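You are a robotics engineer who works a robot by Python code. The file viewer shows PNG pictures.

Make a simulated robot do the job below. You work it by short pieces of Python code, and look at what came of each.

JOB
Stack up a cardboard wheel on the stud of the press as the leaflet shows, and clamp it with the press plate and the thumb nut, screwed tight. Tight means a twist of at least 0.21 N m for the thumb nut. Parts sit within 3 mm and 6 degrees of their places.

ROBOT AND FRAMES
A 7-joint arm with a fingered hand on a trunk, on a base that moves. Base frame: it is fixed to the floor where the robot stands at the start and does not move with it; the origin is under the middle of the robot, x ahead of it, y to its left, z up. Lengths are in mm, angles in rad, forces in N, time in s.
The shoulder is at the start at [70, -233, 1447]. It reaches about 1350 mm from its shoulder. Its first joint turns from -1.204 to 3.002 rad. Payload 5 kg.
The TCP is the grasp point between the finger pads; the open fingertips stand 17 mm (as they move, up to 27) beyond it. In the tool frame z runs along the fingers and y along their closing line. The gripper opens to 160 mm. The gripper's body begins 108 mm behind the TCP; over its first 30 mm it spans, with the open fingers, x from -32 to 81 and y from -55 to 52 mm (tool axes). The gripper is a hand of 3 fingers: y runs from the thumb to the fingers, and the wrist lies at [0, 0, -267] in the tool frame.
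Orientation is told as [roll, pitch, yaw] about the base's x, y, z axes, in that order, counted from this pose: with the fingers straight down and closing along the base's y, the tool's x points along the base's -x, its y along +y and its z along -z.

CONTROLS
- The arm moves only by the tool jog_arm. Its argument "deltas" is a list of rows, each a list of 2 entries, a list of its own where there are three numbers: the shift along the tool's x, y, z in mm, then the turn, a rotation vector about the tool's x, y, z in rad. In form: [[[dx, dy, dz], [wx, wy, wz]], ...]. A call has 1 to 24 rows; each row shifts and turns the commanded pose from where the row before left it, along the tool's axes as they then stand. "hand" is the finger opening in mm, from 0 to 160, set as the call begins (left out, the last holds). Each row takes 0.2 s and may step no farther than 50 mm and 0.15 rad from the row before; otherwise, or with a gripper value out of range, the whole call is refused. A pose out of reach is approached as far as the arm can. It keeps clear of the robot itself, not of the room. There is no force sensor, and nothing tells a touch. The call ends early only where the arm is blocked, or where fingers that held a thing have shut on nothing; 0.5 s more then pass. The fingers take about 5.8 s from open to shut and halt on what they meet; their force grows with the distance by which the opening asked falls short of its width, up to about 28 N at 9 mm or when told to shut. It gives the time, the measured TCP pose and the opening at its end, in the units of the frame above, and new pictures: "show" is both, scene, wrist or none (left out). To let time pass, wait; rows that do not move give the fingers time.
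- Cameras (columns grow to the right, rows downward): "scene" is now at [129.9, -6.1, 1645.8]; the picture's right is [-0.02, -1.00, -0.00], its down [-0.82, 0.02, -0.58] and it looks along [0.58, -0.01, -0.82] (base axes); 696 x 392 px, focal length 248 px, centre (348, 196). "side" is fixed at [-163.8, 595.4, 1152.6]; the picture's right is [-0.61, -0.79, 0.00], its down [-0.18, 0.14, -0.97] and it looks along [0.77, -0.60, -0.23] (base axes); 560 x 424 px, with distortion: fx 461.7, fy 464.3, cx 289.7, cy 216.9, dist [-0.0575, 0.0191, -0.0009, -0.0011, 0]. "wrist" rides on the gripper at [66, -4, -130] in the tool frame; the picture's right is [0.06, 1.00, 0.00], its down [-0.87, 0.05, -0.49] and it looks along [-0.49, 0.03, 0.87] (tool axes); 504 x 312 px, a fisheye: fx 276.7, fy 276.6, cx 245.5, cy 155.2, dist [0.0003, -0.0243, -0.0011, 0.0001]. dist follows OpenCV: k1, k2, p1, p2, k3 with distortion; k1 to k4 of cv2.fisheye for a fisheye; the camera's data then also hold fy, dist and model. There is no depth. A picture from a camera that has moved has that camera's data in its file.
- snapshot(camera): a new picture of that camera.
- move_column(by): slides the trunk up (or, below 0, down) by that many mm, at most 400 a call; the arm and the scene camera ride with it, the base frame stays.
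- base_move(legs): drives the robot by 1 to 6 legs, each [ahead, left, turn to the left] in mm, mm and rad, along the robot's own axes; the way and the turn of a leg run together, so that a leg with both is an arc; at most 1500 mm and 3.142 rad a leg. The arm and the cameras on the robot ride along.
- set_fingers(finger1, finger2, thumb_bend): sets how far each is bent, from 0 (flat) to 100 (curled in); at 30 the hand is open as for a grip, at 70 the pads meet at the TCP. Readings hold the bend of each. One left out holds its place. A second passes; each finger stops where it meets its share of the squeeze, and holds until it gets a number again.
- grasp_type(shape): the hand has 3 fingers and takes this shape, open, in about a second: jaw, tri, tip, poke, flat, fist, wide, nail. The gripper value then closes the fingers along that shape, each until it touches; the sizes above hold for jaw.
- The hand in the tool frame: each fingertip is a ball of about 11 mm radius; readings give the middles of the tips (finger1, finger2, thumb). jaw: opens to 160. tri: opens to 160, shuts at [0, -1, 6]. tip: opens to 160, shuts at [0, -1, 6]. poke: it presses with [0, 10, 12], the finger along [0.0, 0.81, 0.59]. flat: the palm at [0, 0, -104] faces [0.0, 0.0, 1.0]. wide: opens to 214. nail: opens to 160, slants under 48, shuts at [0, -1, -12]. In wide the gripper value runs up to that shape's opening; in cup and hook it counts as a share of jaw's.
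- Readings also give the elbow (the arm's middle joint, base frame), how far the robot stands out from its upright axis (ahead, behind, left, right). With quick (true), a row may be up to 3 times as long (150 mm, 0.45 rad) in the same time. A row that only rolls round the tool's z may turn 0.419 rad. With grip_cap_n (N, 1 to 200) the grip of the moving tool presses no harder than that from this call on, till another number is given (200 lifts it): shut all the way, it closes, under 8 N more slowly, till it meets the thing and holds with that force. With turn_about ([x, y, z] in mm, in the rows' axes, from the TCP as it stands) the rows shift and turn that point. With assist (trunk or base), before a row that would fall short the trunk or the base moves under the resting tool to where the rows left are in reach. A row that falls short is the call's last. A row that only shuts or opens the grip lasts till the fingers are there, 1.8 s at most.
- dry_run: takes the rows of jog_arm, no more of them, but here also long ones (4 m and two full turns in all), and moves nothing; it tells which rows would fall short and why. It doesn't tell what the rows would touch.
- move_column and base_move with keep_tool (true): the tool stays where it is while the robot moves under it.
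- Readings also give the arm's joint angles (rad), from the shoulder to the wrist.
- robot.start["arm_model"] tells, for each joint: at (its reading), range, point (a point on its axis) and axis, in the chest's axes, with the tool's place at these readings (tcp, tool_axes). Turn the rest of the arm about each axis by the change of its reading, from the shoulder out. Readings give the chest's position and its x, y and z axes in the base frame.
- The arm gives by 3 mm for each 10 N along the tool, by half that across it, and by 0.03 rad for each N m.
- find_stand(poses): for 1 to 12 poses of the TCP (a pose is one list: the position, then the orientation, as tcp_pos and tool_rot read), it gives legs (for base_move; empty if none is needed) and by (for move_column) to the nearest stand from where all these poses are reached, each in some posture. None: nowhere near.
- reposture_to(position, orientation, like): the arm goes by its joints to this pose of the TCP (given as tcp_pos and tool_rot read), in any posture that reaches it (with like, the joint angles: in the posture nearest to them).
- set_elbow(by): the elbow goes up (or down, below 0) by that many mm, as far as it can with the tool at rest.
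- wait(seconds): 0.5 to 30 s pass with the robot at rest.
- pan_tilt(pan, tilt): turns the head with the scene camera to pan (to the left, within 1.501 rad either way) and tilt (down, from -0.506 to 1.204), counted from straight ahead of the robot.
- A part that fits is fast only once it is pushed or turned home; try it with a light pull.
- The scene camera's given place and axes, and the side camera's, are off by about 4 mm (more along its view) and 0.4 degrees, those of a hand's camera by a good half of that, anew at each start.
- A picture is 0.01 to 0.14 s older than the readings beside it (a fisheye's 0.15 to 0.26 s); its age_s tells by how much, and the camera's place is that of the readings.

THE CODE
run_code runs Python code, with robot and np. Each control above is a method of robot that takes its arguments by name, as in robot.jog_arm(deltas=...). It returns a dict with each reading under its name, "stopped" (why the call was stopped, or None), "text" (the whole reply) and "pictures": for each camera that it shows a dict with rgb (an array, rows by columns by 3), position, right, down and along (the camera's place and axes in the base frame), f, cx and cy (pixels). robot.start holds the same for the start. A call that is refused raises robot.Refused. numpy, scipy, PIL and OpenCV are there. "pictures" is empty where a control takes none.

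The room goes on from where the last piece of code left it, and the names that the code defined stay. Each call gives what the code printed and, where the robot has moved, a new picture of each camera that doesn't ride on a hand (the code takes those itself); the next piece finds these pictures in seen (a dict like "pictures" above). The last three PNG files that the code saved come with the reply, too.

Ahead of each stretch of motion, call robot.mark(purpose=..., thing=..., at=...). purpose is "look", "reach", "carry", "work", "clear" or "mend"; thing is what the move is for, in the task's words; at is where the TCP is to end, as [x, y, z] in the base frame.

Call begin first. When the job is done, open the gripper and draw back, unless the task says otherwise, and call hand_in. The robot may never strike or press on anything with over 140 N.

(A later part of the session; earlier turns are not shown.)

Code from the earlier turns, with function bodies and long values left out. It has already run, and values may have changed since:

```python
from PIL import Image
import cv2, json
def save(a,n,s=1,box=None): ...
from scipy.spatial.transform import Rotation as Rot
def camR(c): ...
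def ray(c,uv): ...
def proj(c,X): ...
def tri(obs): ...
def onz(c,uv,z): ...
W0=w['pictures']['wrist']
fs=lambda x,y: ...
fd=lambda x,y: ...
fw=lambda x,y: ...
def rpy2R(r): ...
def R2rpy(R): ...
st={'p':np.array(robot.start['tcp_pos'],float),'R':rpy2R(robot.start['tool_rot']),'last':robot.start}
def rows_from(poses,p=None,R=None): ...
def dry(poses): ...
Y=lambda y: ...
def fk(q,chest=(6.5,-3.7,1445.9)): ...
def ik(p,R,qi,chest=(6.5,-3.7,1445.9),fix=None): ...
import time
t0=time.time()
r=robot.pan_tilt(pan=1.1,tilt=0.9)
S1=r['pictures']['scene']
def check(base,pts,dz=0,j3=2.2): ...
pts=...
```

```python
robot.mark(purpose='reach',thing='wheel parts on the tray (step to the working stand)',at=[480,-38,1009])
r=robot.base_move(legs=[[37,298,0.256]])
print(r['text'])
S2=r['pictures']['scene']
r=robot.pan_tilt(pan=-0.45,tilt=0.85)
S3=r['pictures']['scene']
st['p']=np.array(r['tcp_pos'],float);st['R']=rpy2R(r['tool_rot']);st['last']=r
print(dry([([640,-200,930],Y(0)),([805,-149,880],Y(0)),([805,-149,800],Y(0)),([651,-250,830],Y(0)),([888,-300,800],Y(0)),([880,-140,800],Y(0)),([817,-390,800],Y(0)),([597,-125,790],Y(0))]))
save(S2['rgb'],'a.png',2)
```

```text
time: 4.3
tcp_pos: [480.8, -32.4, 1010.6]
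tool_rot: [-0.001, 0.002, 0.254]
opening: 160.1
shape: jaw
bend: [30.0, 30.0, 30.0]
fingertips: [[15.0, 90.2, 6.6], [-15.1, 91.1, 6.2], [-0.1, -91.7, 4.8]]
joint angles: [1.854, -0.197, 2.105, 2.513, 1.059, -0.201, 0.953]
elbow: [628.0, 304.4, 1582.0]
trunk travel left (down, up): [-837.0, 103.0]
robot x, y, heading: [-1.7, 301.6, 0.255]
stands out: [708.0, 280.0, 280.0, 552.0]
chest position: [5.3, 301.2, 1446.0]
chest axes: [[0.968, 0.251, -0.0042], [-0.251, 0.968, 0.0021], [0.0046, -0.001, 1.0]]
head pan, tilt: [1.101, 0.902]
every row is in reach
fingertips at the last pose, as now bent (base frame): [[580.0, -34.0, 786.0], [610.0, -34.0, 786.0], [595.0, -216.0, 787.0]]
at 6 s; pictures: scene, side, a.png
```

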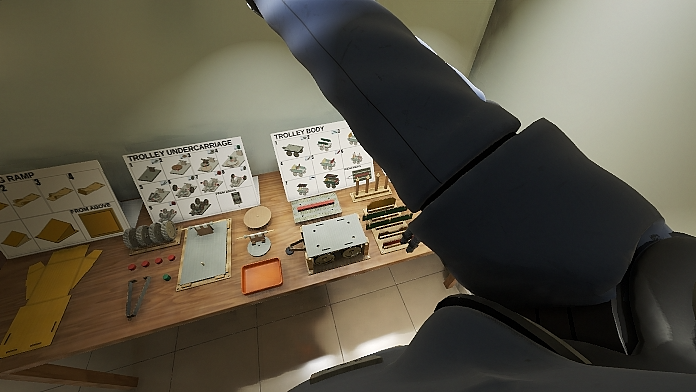

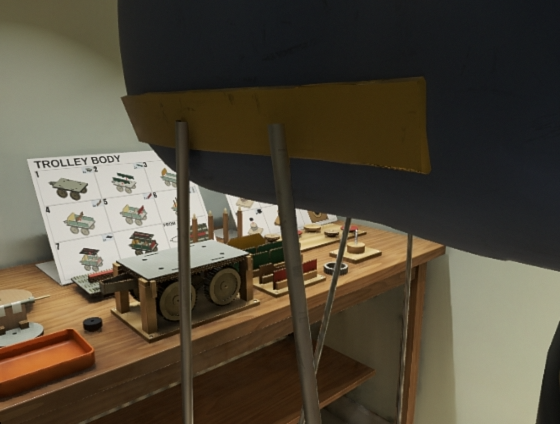

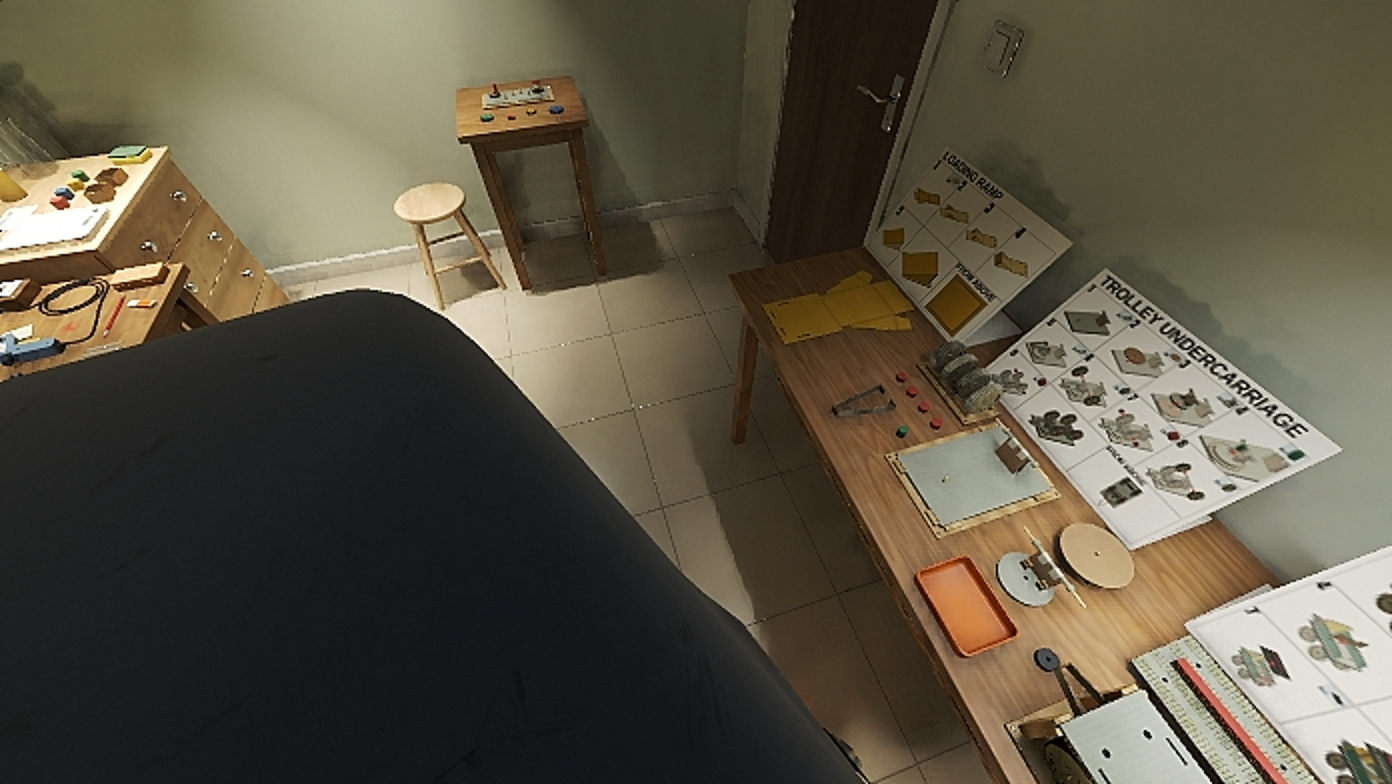

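```python
from scipy.spatial.transform import Slerp
from scipy.interpolate import PchipInterpolator
def plan(wps,v=42,w=0.13,blend=25,nmin=1):
    # wps: list of (pos,R); rounded corners, eased ends
    Ps=[st['p'].copy()]+[np.array(a,float) for a,_ in wps];Rs=[st['R']]
    for _,b in wps: Rs.append(Rs[-1] if b is None else b)
    seg=[max(np.linalg.norm(Ps[i+1]-Ps[i])/v,Rot.from_matrix(Rs[i].T@Rs[i+1]).magnitude()/w,1e-6) for i in range(len(wps))]
    T=np.r_[0,np.cumsum(seg)];sl=Slerp(T,Rot.from_matrix(Rs));Ps=np.array(Ps)
    n=max(nmin,int(np.ceil(T[-1]+(1.8 if T[-1]>1.2 else 0.3))))
    wt=np.ones(n)
    if n>=4: wt[0]=wt[-1]=.35;wt[1]=wt[-2]=.75
    elif n==3: wt[0]=wt[-1]=.6
    s=np.cumsum(wt)/wt.sum()*T[-1];s[-1]=T[-1]
    lin=lambda t:np.array([np.interp(t,T,Ps[:,k]) for k in range(3)])
    out=[]
    for t in s:
        h=min(blend/v,t,T[-1]-t)
        p=np.mean([lin(t+u*h) for u in np.linspace(-1,1,11)],axis=0)
        out.append((p,sl(min(t,T[-1])).as_matrix()))
    return out
def brief(r):
    print('t',r['time'],'tcp',r['tcp_pos'],r['tool_rot'],'open',r['opening'],'tips',r['fingertips'],'stop',r['stopped'],'| cmd',st['p'],np.round(R2rpy(st['R']),3).tolist(),'q',r['joint angles'])
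def run(poses,hand=None,quiet=False,**kw):
    for i in range(0,len(poses),24):
        ch=poses[i:i+24];a=dict(deltas=rows_from(ch),**kw)
        if hand is not None and i==0:a['hand']=float(hand)
        r=robot.jog_arm(**a);st['p'],st['R']=np.array(ch[-1][0],float),ch[-1][1];st['last']=r
        if r['stopped']:
            print('STOPPED',r['text']);st['p']=np.array(r['tcp_pos'],float);st['R']=rpy2R(r['tool_rot']);break
    if not quiet: brief(r)
    return r
def go(wps,hand=None,v=42,w=0.13,blend=25,nmin=1,**kw):
    return run(plan(wps,v,w,blend,nmin),hand,**kw)
WS=[]
def snap(name=None,s=2,box=None):
    r=robot.snapshot(camera='wrist');c=dict(r['pictures']['wrist']);L=st['last']
    c['tp']=np.array(L['tcp_pos'],float);c['tR']=rpy2R(L['tool_rot']);c['cp']=st['p'].copy();c['cR']=st['R'].copy();c['tips']=np.array(L['fingertips'])
    WS.append(c);print('wrist pic',len(WS)-1,c['position'])
    if name: save(c['rgb'],name,s,box)
    return c
robot.mark(purpose='reach',thing='green bush (hub tube)',at=[805,-149,815])
r=robot.grasp_type(shape='tip');st['last']=r;brief(r)
snap('a.png')
r=go([([640,-205,915],Y(0))],hand=120)
snap('b.png',2.5)
```

```text
t 7.2 tcp [481.2, -33.6, 1009.6] [0.001, 0.002, 0.253] open 160.1 tips [[15.0, 90.2, 6.6], [-15.1, 91.1, 6.2], [-0.1, -91.7, 4.8]] stop None | cmd [ 481.2  -33.5 1009.6] [0.001, 0.002, 0.253] q [1.854, -0.197, 2.105, 2.513, 1.059, -0.201, 0.955]
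wrist pic 0 [ 418.5  -52.6 1139.1]
t 9.8 tcp [637.6, -203.8, 914.7] [-0.004, 0.002, 0.003] open 119.9 tips [[14.6, 70.4, 6.7], [-14.8, 70.3, 7.1], [-0.1, -72.6, 4.5]] stop None | cmd [ 640. -205.  915.] [0.0, 0.0, 0.0] q [1.71, 0.075, 2.093, 1.977, 1.023, -0.075, 1.396]
wrist pic 1 [ 573.3 -207.1 1046. ]
at 10 s; pictures: scene, side, a.png, b.png
```

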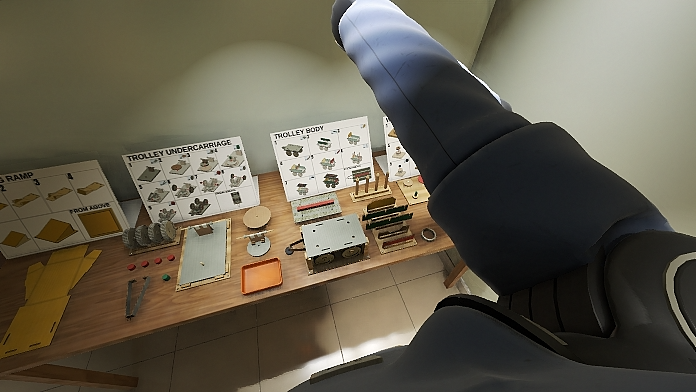

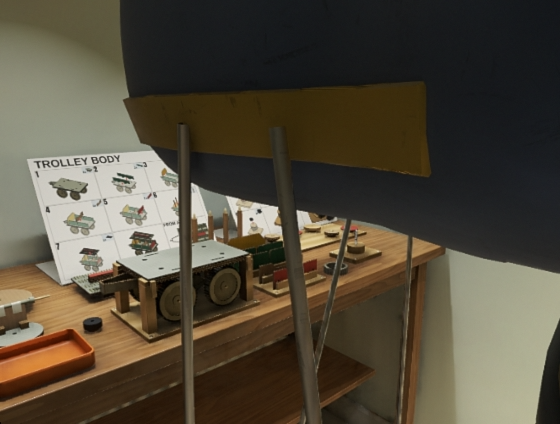

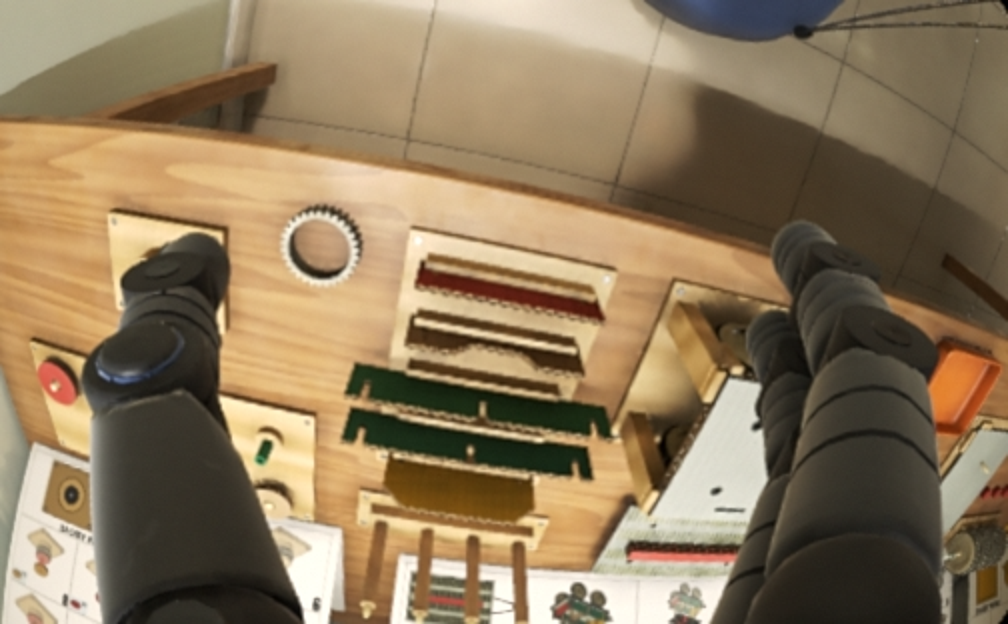

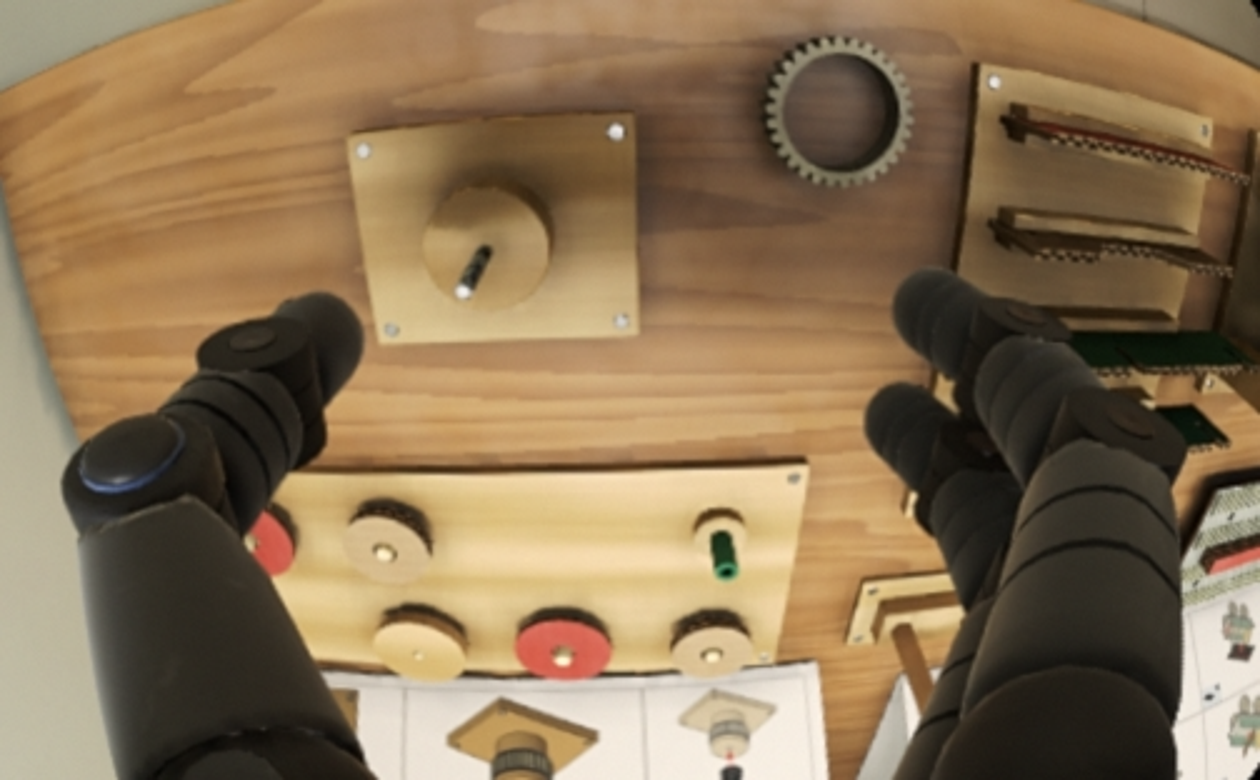

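```python
c=WS[1]
CT=c['tR'].T@(c['position']-c['tp']);CR=c['tR'].T@camR(c)
print(CT,CR.round(4).tolist())
c0=WS[0];print(c0['tR'].T@(c0['position']-c0['tp']),(c0['tR'].T@camR(c0)).round(4).tolist())
Rs_=rpy2R(robot.start['tool_rot']);print(Rs_.T@(W0['position']-robot.start['tcp_pos']),(Rs_.T@camR(W0)).round(4).tolist())
def camat(p,R):
    d={k:WS[1][k] for k in('f','fy','cx','cy','dist','model')};M=R@CR
    d.update(position=np.array(p)+R@CT,right=M[:,0],down=M[:,1],along=M[:,2]);return d
TL,TR,BR=np.array([1066.6,-47.9,1046]),np.array([1115,-474,1043]),np.array([975,-492,776])
pan=[TL+(TR-TL)*(.14+.243*i)+(BR-TR)*(.27+.28*j) for j in range(3) for i in range(4)]
im=cv2.resize(WS[1]['rgb'].copy(),None,fx=2,fy=2)
cand=([900,-265,1015],rpy2R([0,-.68,-.1]))
for i,uv in enumerate(proj(camat(*cand),pan)): cv2.putText(im,str(i+1),tuple(int(x*2) for x in uv),0,.8,(0,255,0),2)
save(im,'a.png')
print(dry([cand,([800,-152,880],Y(0))]))
save(S1['rgb'],'b.png',7,(570,220,696,392))
```

```text
[  64.57   -3.63 -131.16] [[0.0628, -0.8702, -0.4887], [0.998, 0.054, 0.0321], [-0.0016, -0.4897, 0.8719]]
[  65.72   -2.57 -129.37] [[0.0632, -0.8692, -0.4903], [0.998, 0.0546, 0.032], [-0.0011, -0.4914, 0.871]]
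[  65.23   -3.07 -130.94] [[0.0623, -0.8688, -0.4912], [0.9981, 0.054, 0.0312], [-0.0005, -0.4922, 0.8705]]
every row is in reach
fingertips at the last pose, as now bent (base frame): [[783.0, -80.0, 875.0], [813.0, -80.0, 875.0], [798.0, -222.0, 877.0]]
at 10 s; pictures: scene, side, a.png, b.png
```

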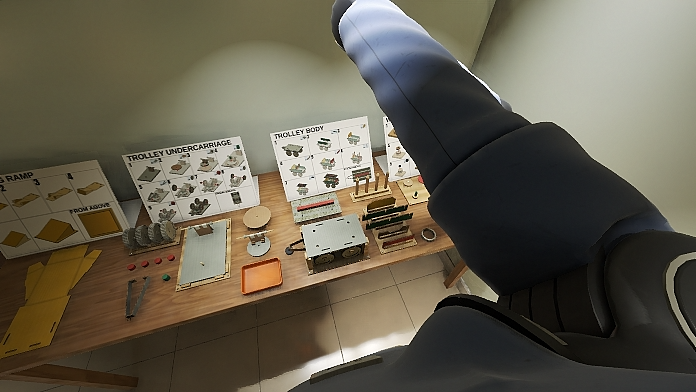

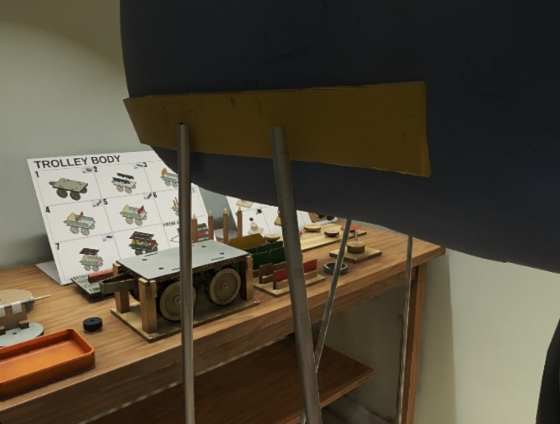

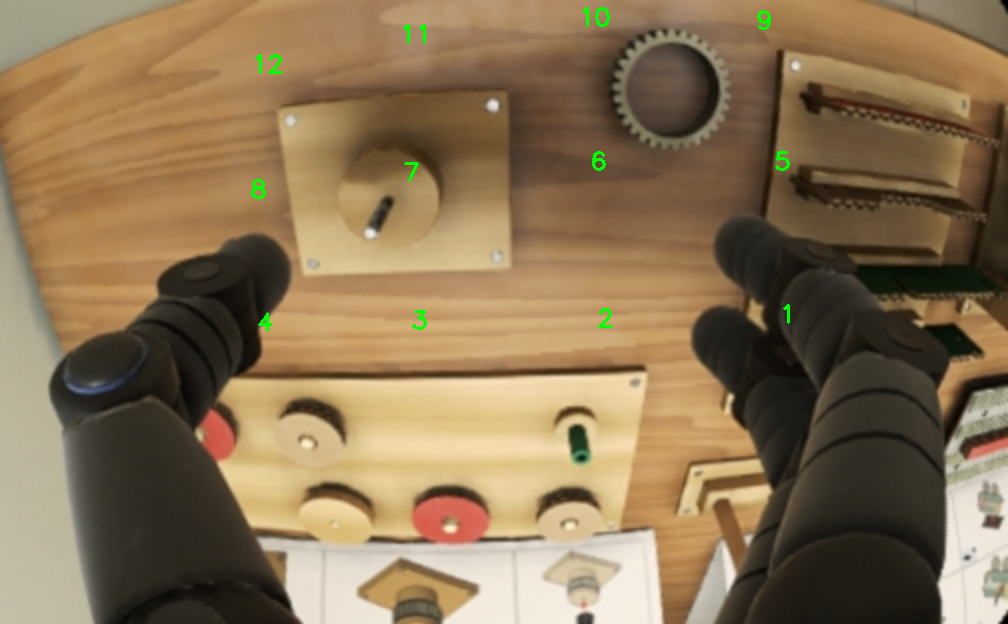

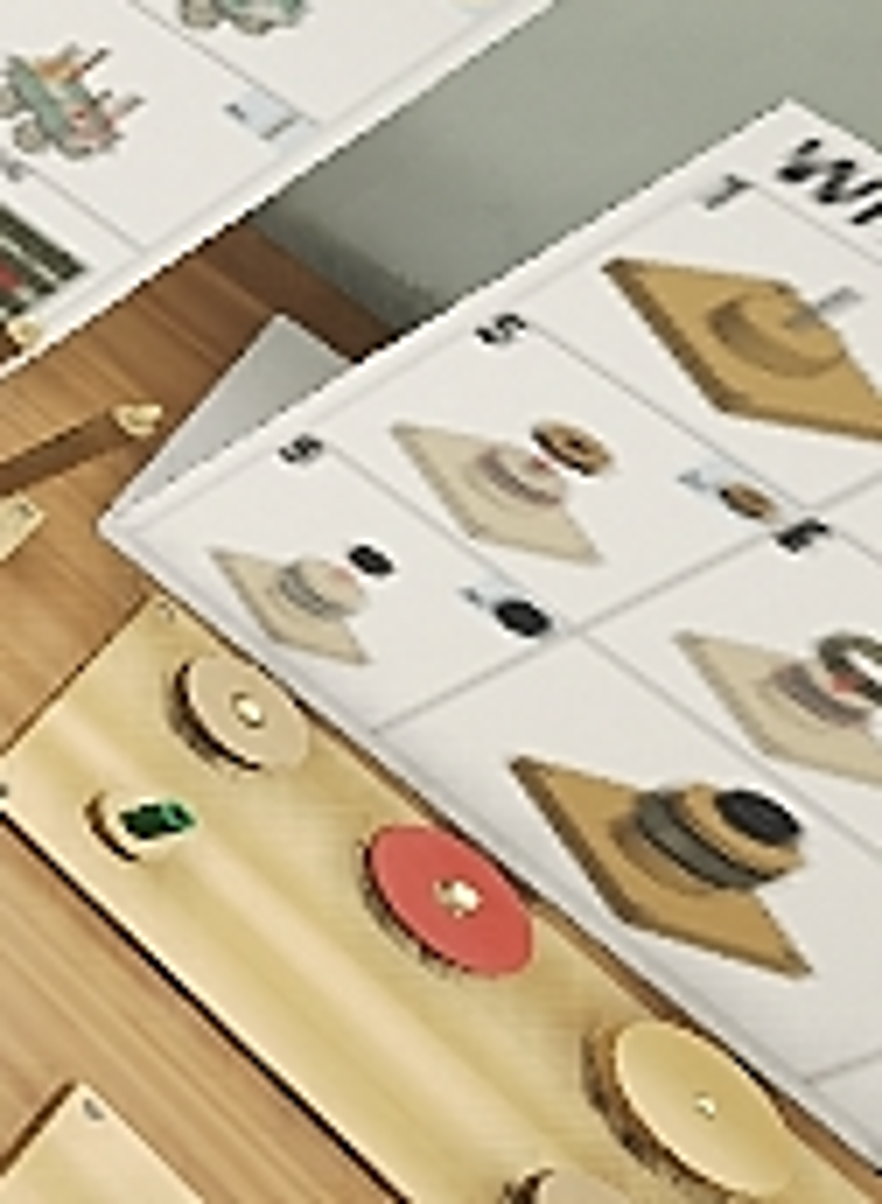

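```python
robot.mark(purpose='look',thing='leaflet',at=[893,-280,1010])
r=go([([893,-280,1010],rpy2R([0,-.68,-.16]))])
c=snap()
save(c['rgb'][::-1,::-1],'a.png',3)
```

```text
t 12.2 tcp [891.9, -280.2, 1011.6] [0.0, -0.682, -0.159] open 119.9 tips [[14.6, 70.4, 6.7], [-14.8, 70.3, 7.1], [-0.1, -72.6, 4.5]] stop None | cmd [ 893. -280. 1010.] [0.0, -0.68, -0.16] q [1.841, 0.188, 2.147, 1.785, 0.874, -0.55, 1.62]
wrist pic 2 [ 760.  -262.  1071.5]
at 12 s; pictures: scene, side, a.png
```

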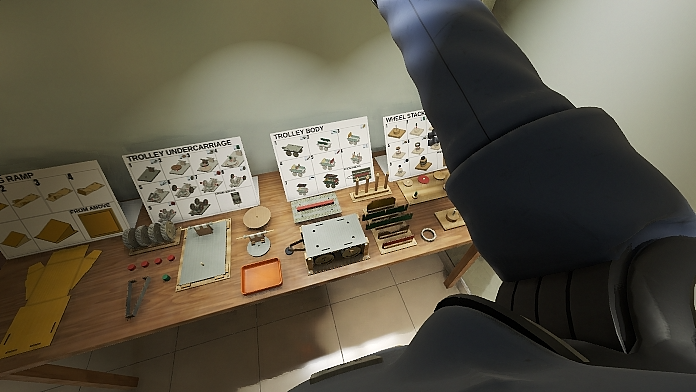

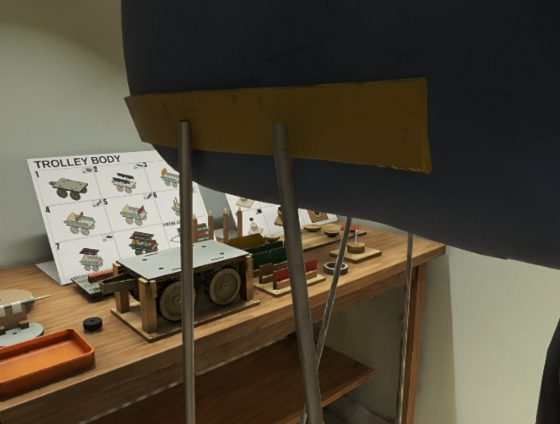

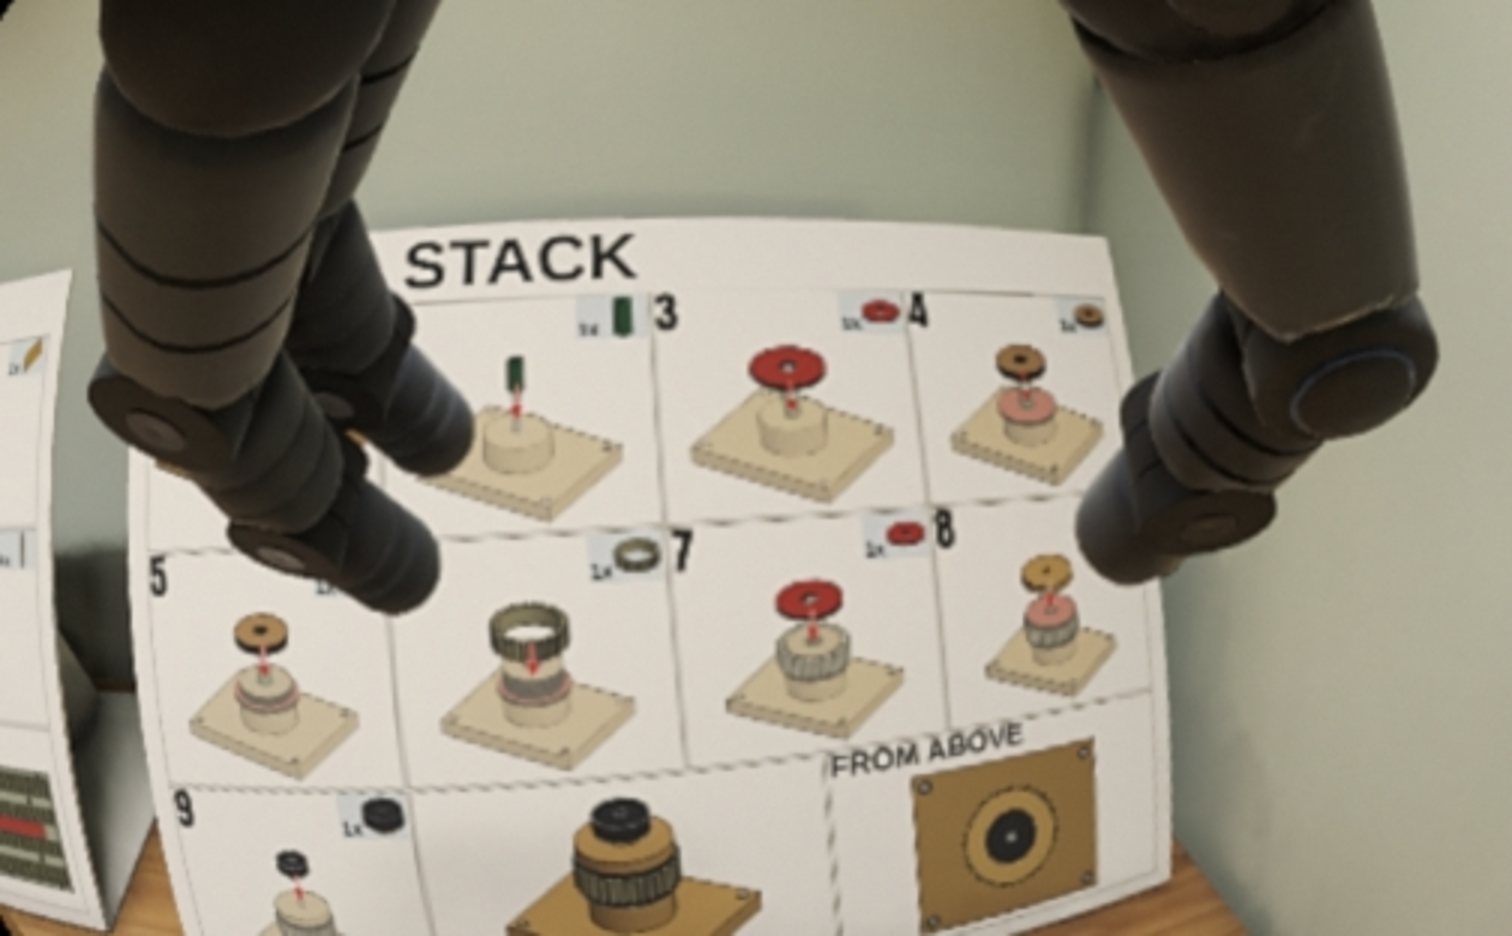

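```python
def avg(n=6,cam='wrist'):
    return np.mean([robot.snapshot(camera=cam)['pictures'][cam]['rgb'].astype(float) for _ in range(n)],axis=0)
A=avg(8)
def rect(c,img,O,U,V,nu,nv,res):
    u,v=np.meshgrid((np.arange(nu)-nu/2+.5)*res,(np.arange(nv)-nv/2+.5)*res)
    X=np.array(O)+u[...,None]*np.array(U)+v[...,None]*np.array(V)
    m=proj(c,X.reshape(-1,3)).reshape(nv,nu,2).astype(np.float32)
    return np.clip(cv2.remap(np.asarray(img,np.float32),m[...,0],m[...,1],cv2.INTER_CUBIC),0,255)
U=(TR-TL)/np.linalg.norm(TR-TL);V=(BR-TR)/np.linalg.norm(BR-TR)
ims=[rect(WS[2],A,pan[i],U,V,600,520,.2) for i in (3,4,2,5)]
save(np.vstack([np.hstack(ims[:2]),np.hstack(ims[2:])]),'a.png')
save(WS[1]['rgb'],'b.png',7,(125,190,320,280))
print(robot.snapshot(camera='wrist')['pictures']['wrist']['position'])
```

```text
[ 760.  -262.  1071.5]
at 12 s; pictures: a.png, b.png
```

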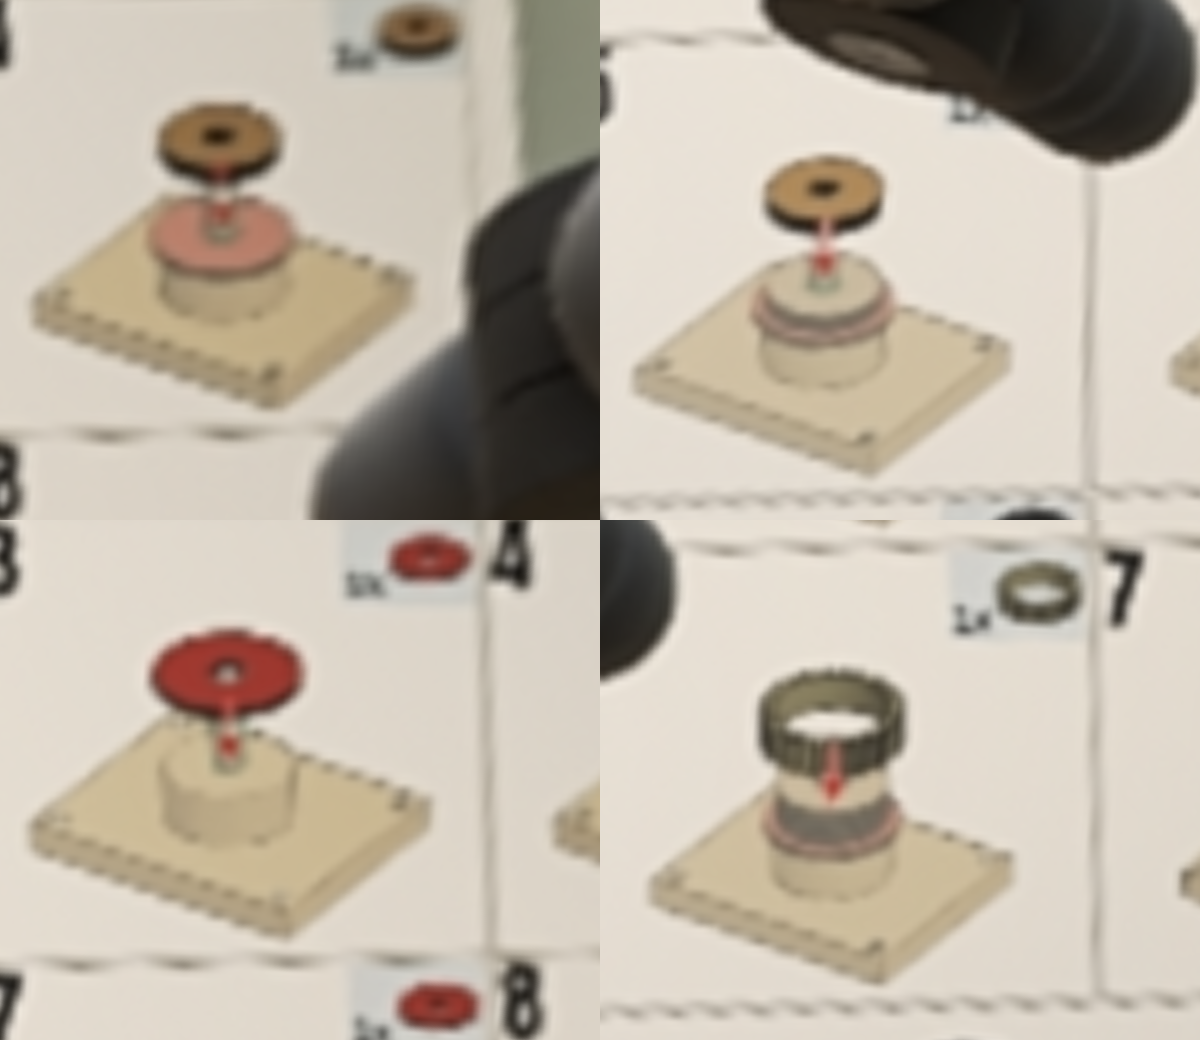

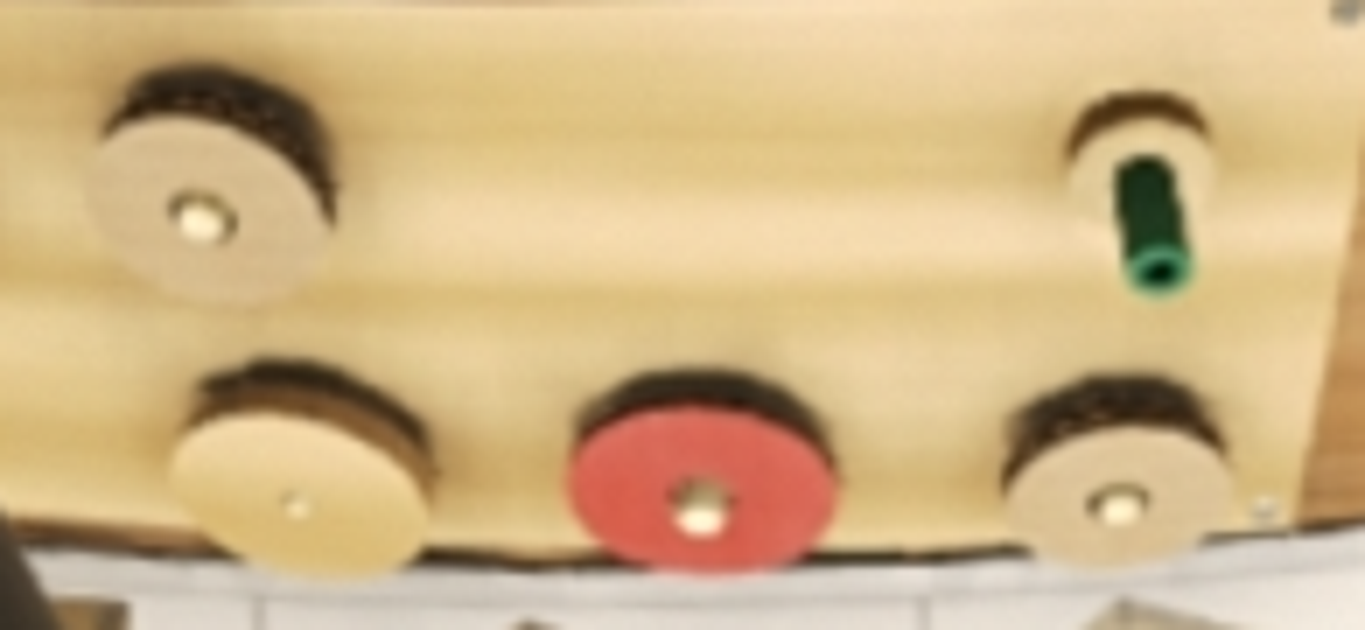

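```python
robot.mark(purpose='reach',thing='green hub tube',at=[805,-149,815])
r=go([([800,-185,900],Y(0))],hand=90)
c=snap('a.png',2.5);c['avg']=avg(4)
```

```text
t 14.1 tcp [799.3, -183.4, 901.5] [-0.005, -0.003, -0.001] open 89.8 tips [[15.4, 55.4, 6.2], [-15.3, 55.0, 7.0], [0.2, -56.0, 5.6]] stop None | cmd [ 800. -185.  900.] [0.0, 0.0, 0.0] q [1.698, 0.068, 2.136, 1.641, 0.981, 0.082, 1.696]
wrist pic 3 [ 733.5 -186.5 1031.5]
at 14 s; pictures: scene, side, a.png
```

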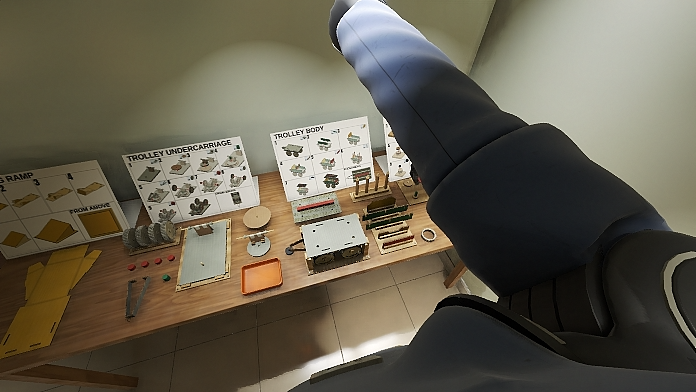

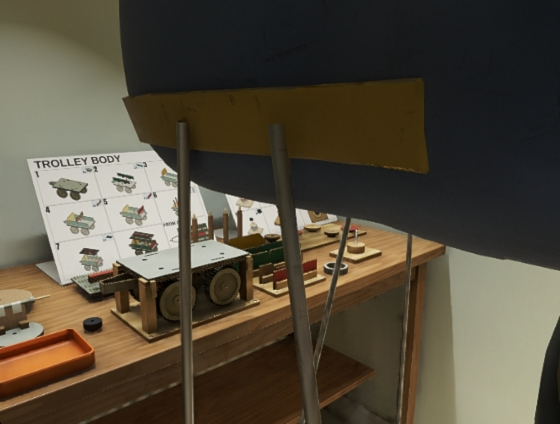

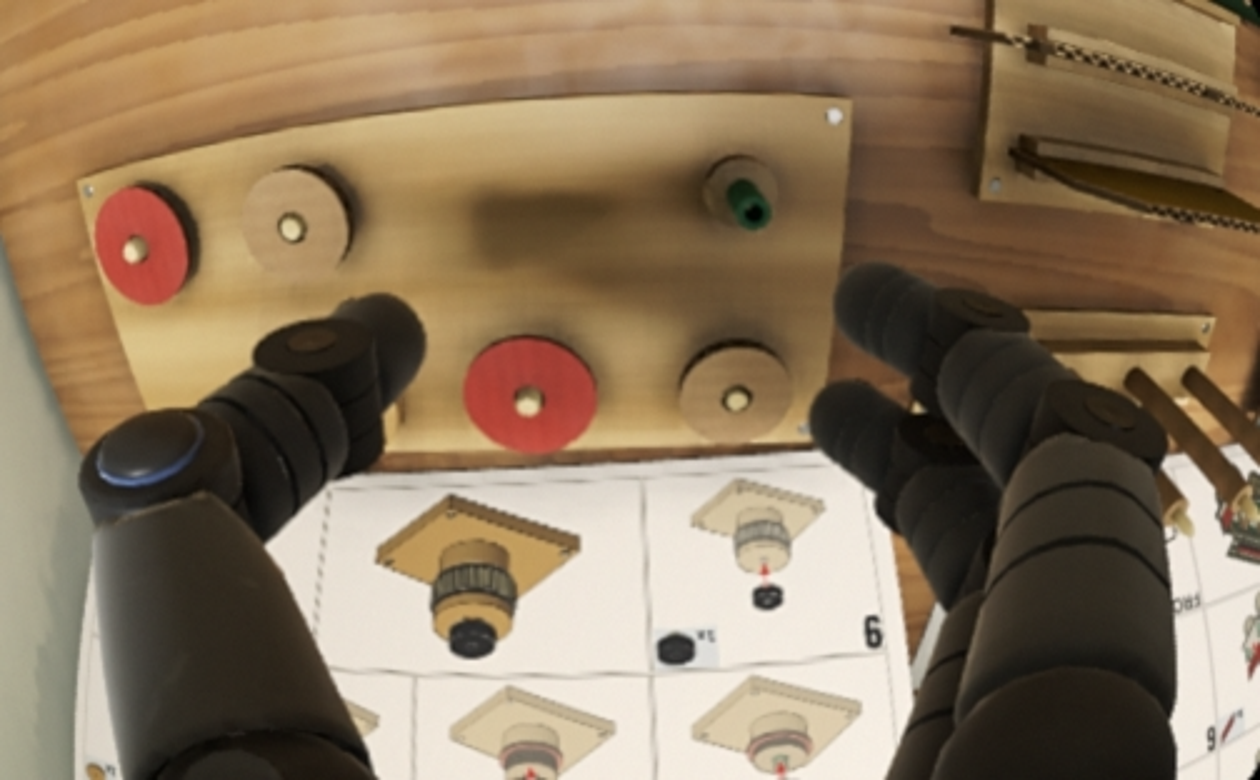

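```python
f25=lambda x,y:(x/2.5-.5,y/2.5-.5)
fb=lambda x,y:(125+x/7-.5,190+y/7-.5)
save(WS[3]['avg'],'a.png',12,(270,35,350,110))
for n,a,b in [('tube top',fb(1160,270),f25(755,214)),('tube stand',fb(1140,175),f25(741,193)),('coreL',fb(1117,498),f25(735,396)),('redL',fb(703,490),f25(530,395)),('coreR',fb(210,210),f25(295,224)),('screw FL',f25(794,478),f25(834,116)),('screw BL',fb(1265,512),f25(803,429))]:
    print(n,tri([(WS[1],a),(WS[3],b)]))
print('tube 3 views',tri([(WS[1],fb(1160,270)),(WS[3],f25(755,214)),(WS[0],fw(261,459))]))
print('ring',tri([(WS[1],f25(839,111)),(WS[0],fw(320,247))]))
print('press screw FR',tri([(WS[1],f25(363,150)),(WS[0],fw(114,221)),(W0,fw(642,425))]))
# fingertips overlay
def overlay(c,circles=(),pts=(),box=None,s=6,name='b.png',img=None,gam=1):
    img=c.get('avg',c['rgb']) if img is None else img
    box=box or (0,0,img.shape[1],img.shape[0])
    a=np.asarray(img,np.float32)[box[1]:box[3],box[0]:box[2]]
    a=255*(a/255)**gam
    im=np.ascontiguousarray(np.clip(cv2.resize(a,None,fx=s,fy=s,interpolation=cv2.INTER_CUBIC),0,255).astype(np.uint8))
    tf=lambda uv:(np.array(uv)+.5-box[:2])*s-.5
    for C in circles:
        for u in tf(proj(c,C)): cv2.circle(im,(int(round(u[0])),int(round(u[1]))),1,(0,255,255),-1)
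    for p in pts:
        u=tf(proj(c,p));cv2.drawMarker(im,(int(round(u[0])),int(round(u[1]))),(255,0,255),cv2.MARKER_CROSS,9,1)
    if name: Image.fromarray(im).save(name)
    return im
def circ(C,r,n=(0,0,1),N=48,ang=None):
    n=np.array(n,float);n/=np.linalg.norm(n);u=np.array([1.,0,0])-n*n[0];u/=np.linalg.norm(u);v=np.cross(n,u)
    a=np.linspace(0,2*np.pi,N,endpoint=False) if ang is None else ang
    return np.array(C)+r*(np.cos(a)[:,None]*u+np.sin(a)[:,None]*v)
c=WS[3]
T=[c['tp']+c['tR']@t for t in ([15,55.5,6.3],[-15,55.5,6.3],[0,-56.5,5])]
overlay(c,[circ(t,11,t-c['position']) for t in T],T,(110,90,400,210),5,gam=.6);
```

```text
tube top (array([ 785.64, -142.45,  825.57]), [array([1.2, 0.1]), array([-1.7, -0.1])])
tube stand (array([ 784.18, -143.44,  804.11]), [array([1.1, 0.1]), array([-1.5, -0.1])])
coreL (array([ 856.46, -137.3 ,  815.09]), [array([0.8, 0.1]), array([-1.2, -0.1])])
redL (array([ 864.81, -213.62,  809.12]), [array([ 1.6, -0.2]), array([-2.3,  0.3])])
coreR (array([ 800.22, -300.22,  808.97]), [array([ 1.7, -0.6]), array([-2.3,  0.7])])
screw FL (array([ 754.55, -111.86,  795.23]), [array([0.9, 0.1]), array([-1.3, -0.1])])
screw BL (array([ 877.75, -102.72,  801.52]), [array([0.2, 0. ]), array([-0.2, -0. ])])
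tube 3 views (array([ 787.54, -141.  ,  821.89]), [array([ 1.7, -0.9]), array([-1. ,  1.2]), array([-0.7, -0. ])])
ring (array([ 591.87, -122.28,  790.57]), [array([0.4, 0.6]), array([-0.2, -0.4])])
press screw FR (array([ 618.18, -300.56,  790.65]), [array([0.8, 0.7]), array([-0.4, -0.5]), array([-0.,  0.])])
at 14 s; pictures: a.png, b.png
```

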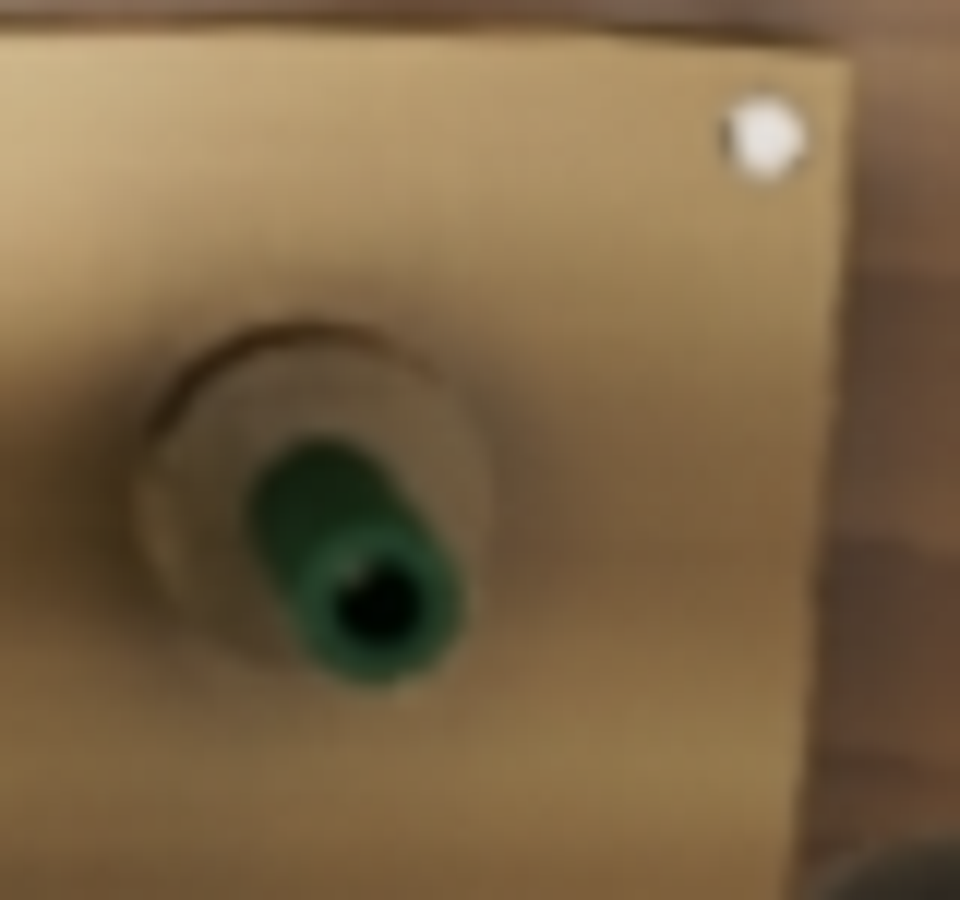

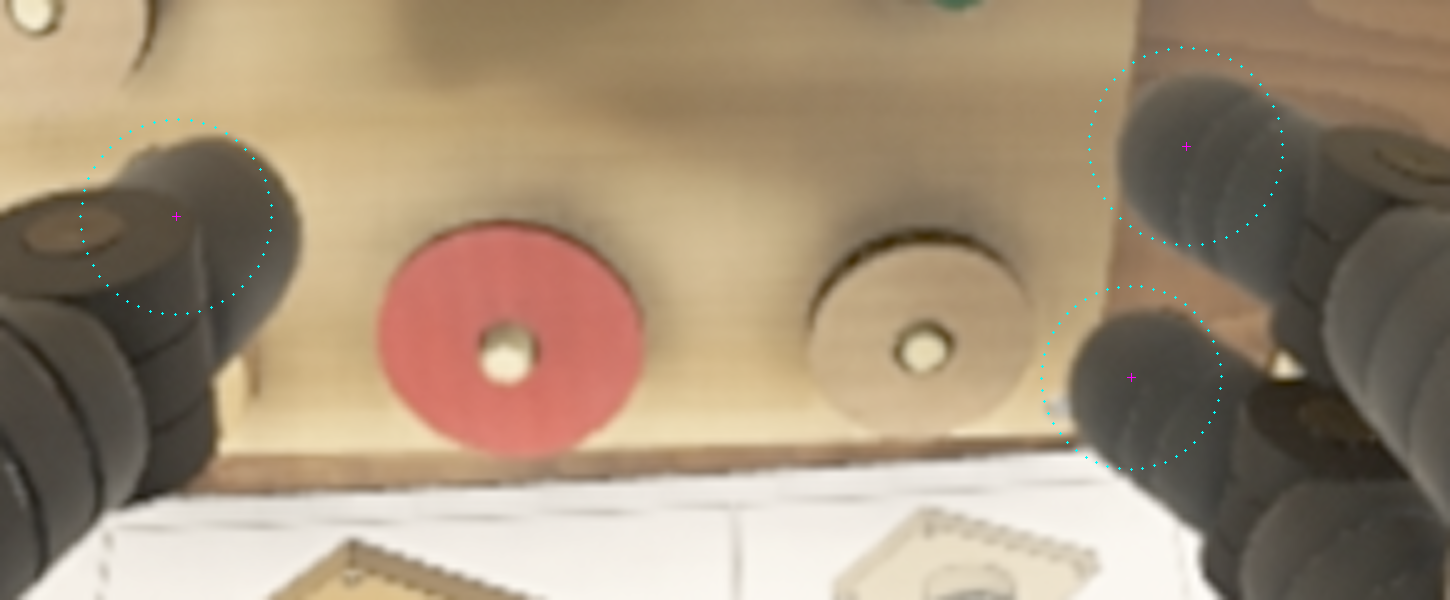

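```python
W0['tp']=np.array(robot.start['tcp_pos']);W0['tR']=Rs_
VW=lambda:[W0]+WS
ims=[rect(c,c.get('avg',c['rgb']),[760,-250,788],[0,-1,0],[-1,0,0],640,600,.7) for c in (W0,WS[0],WS[1],WS[3])]
save(np.vstack([np.hstack(ims[:2]),np.hstack(ims[2:])]),'a.png')
```

```text
at 14 s; pictures: a.png
```

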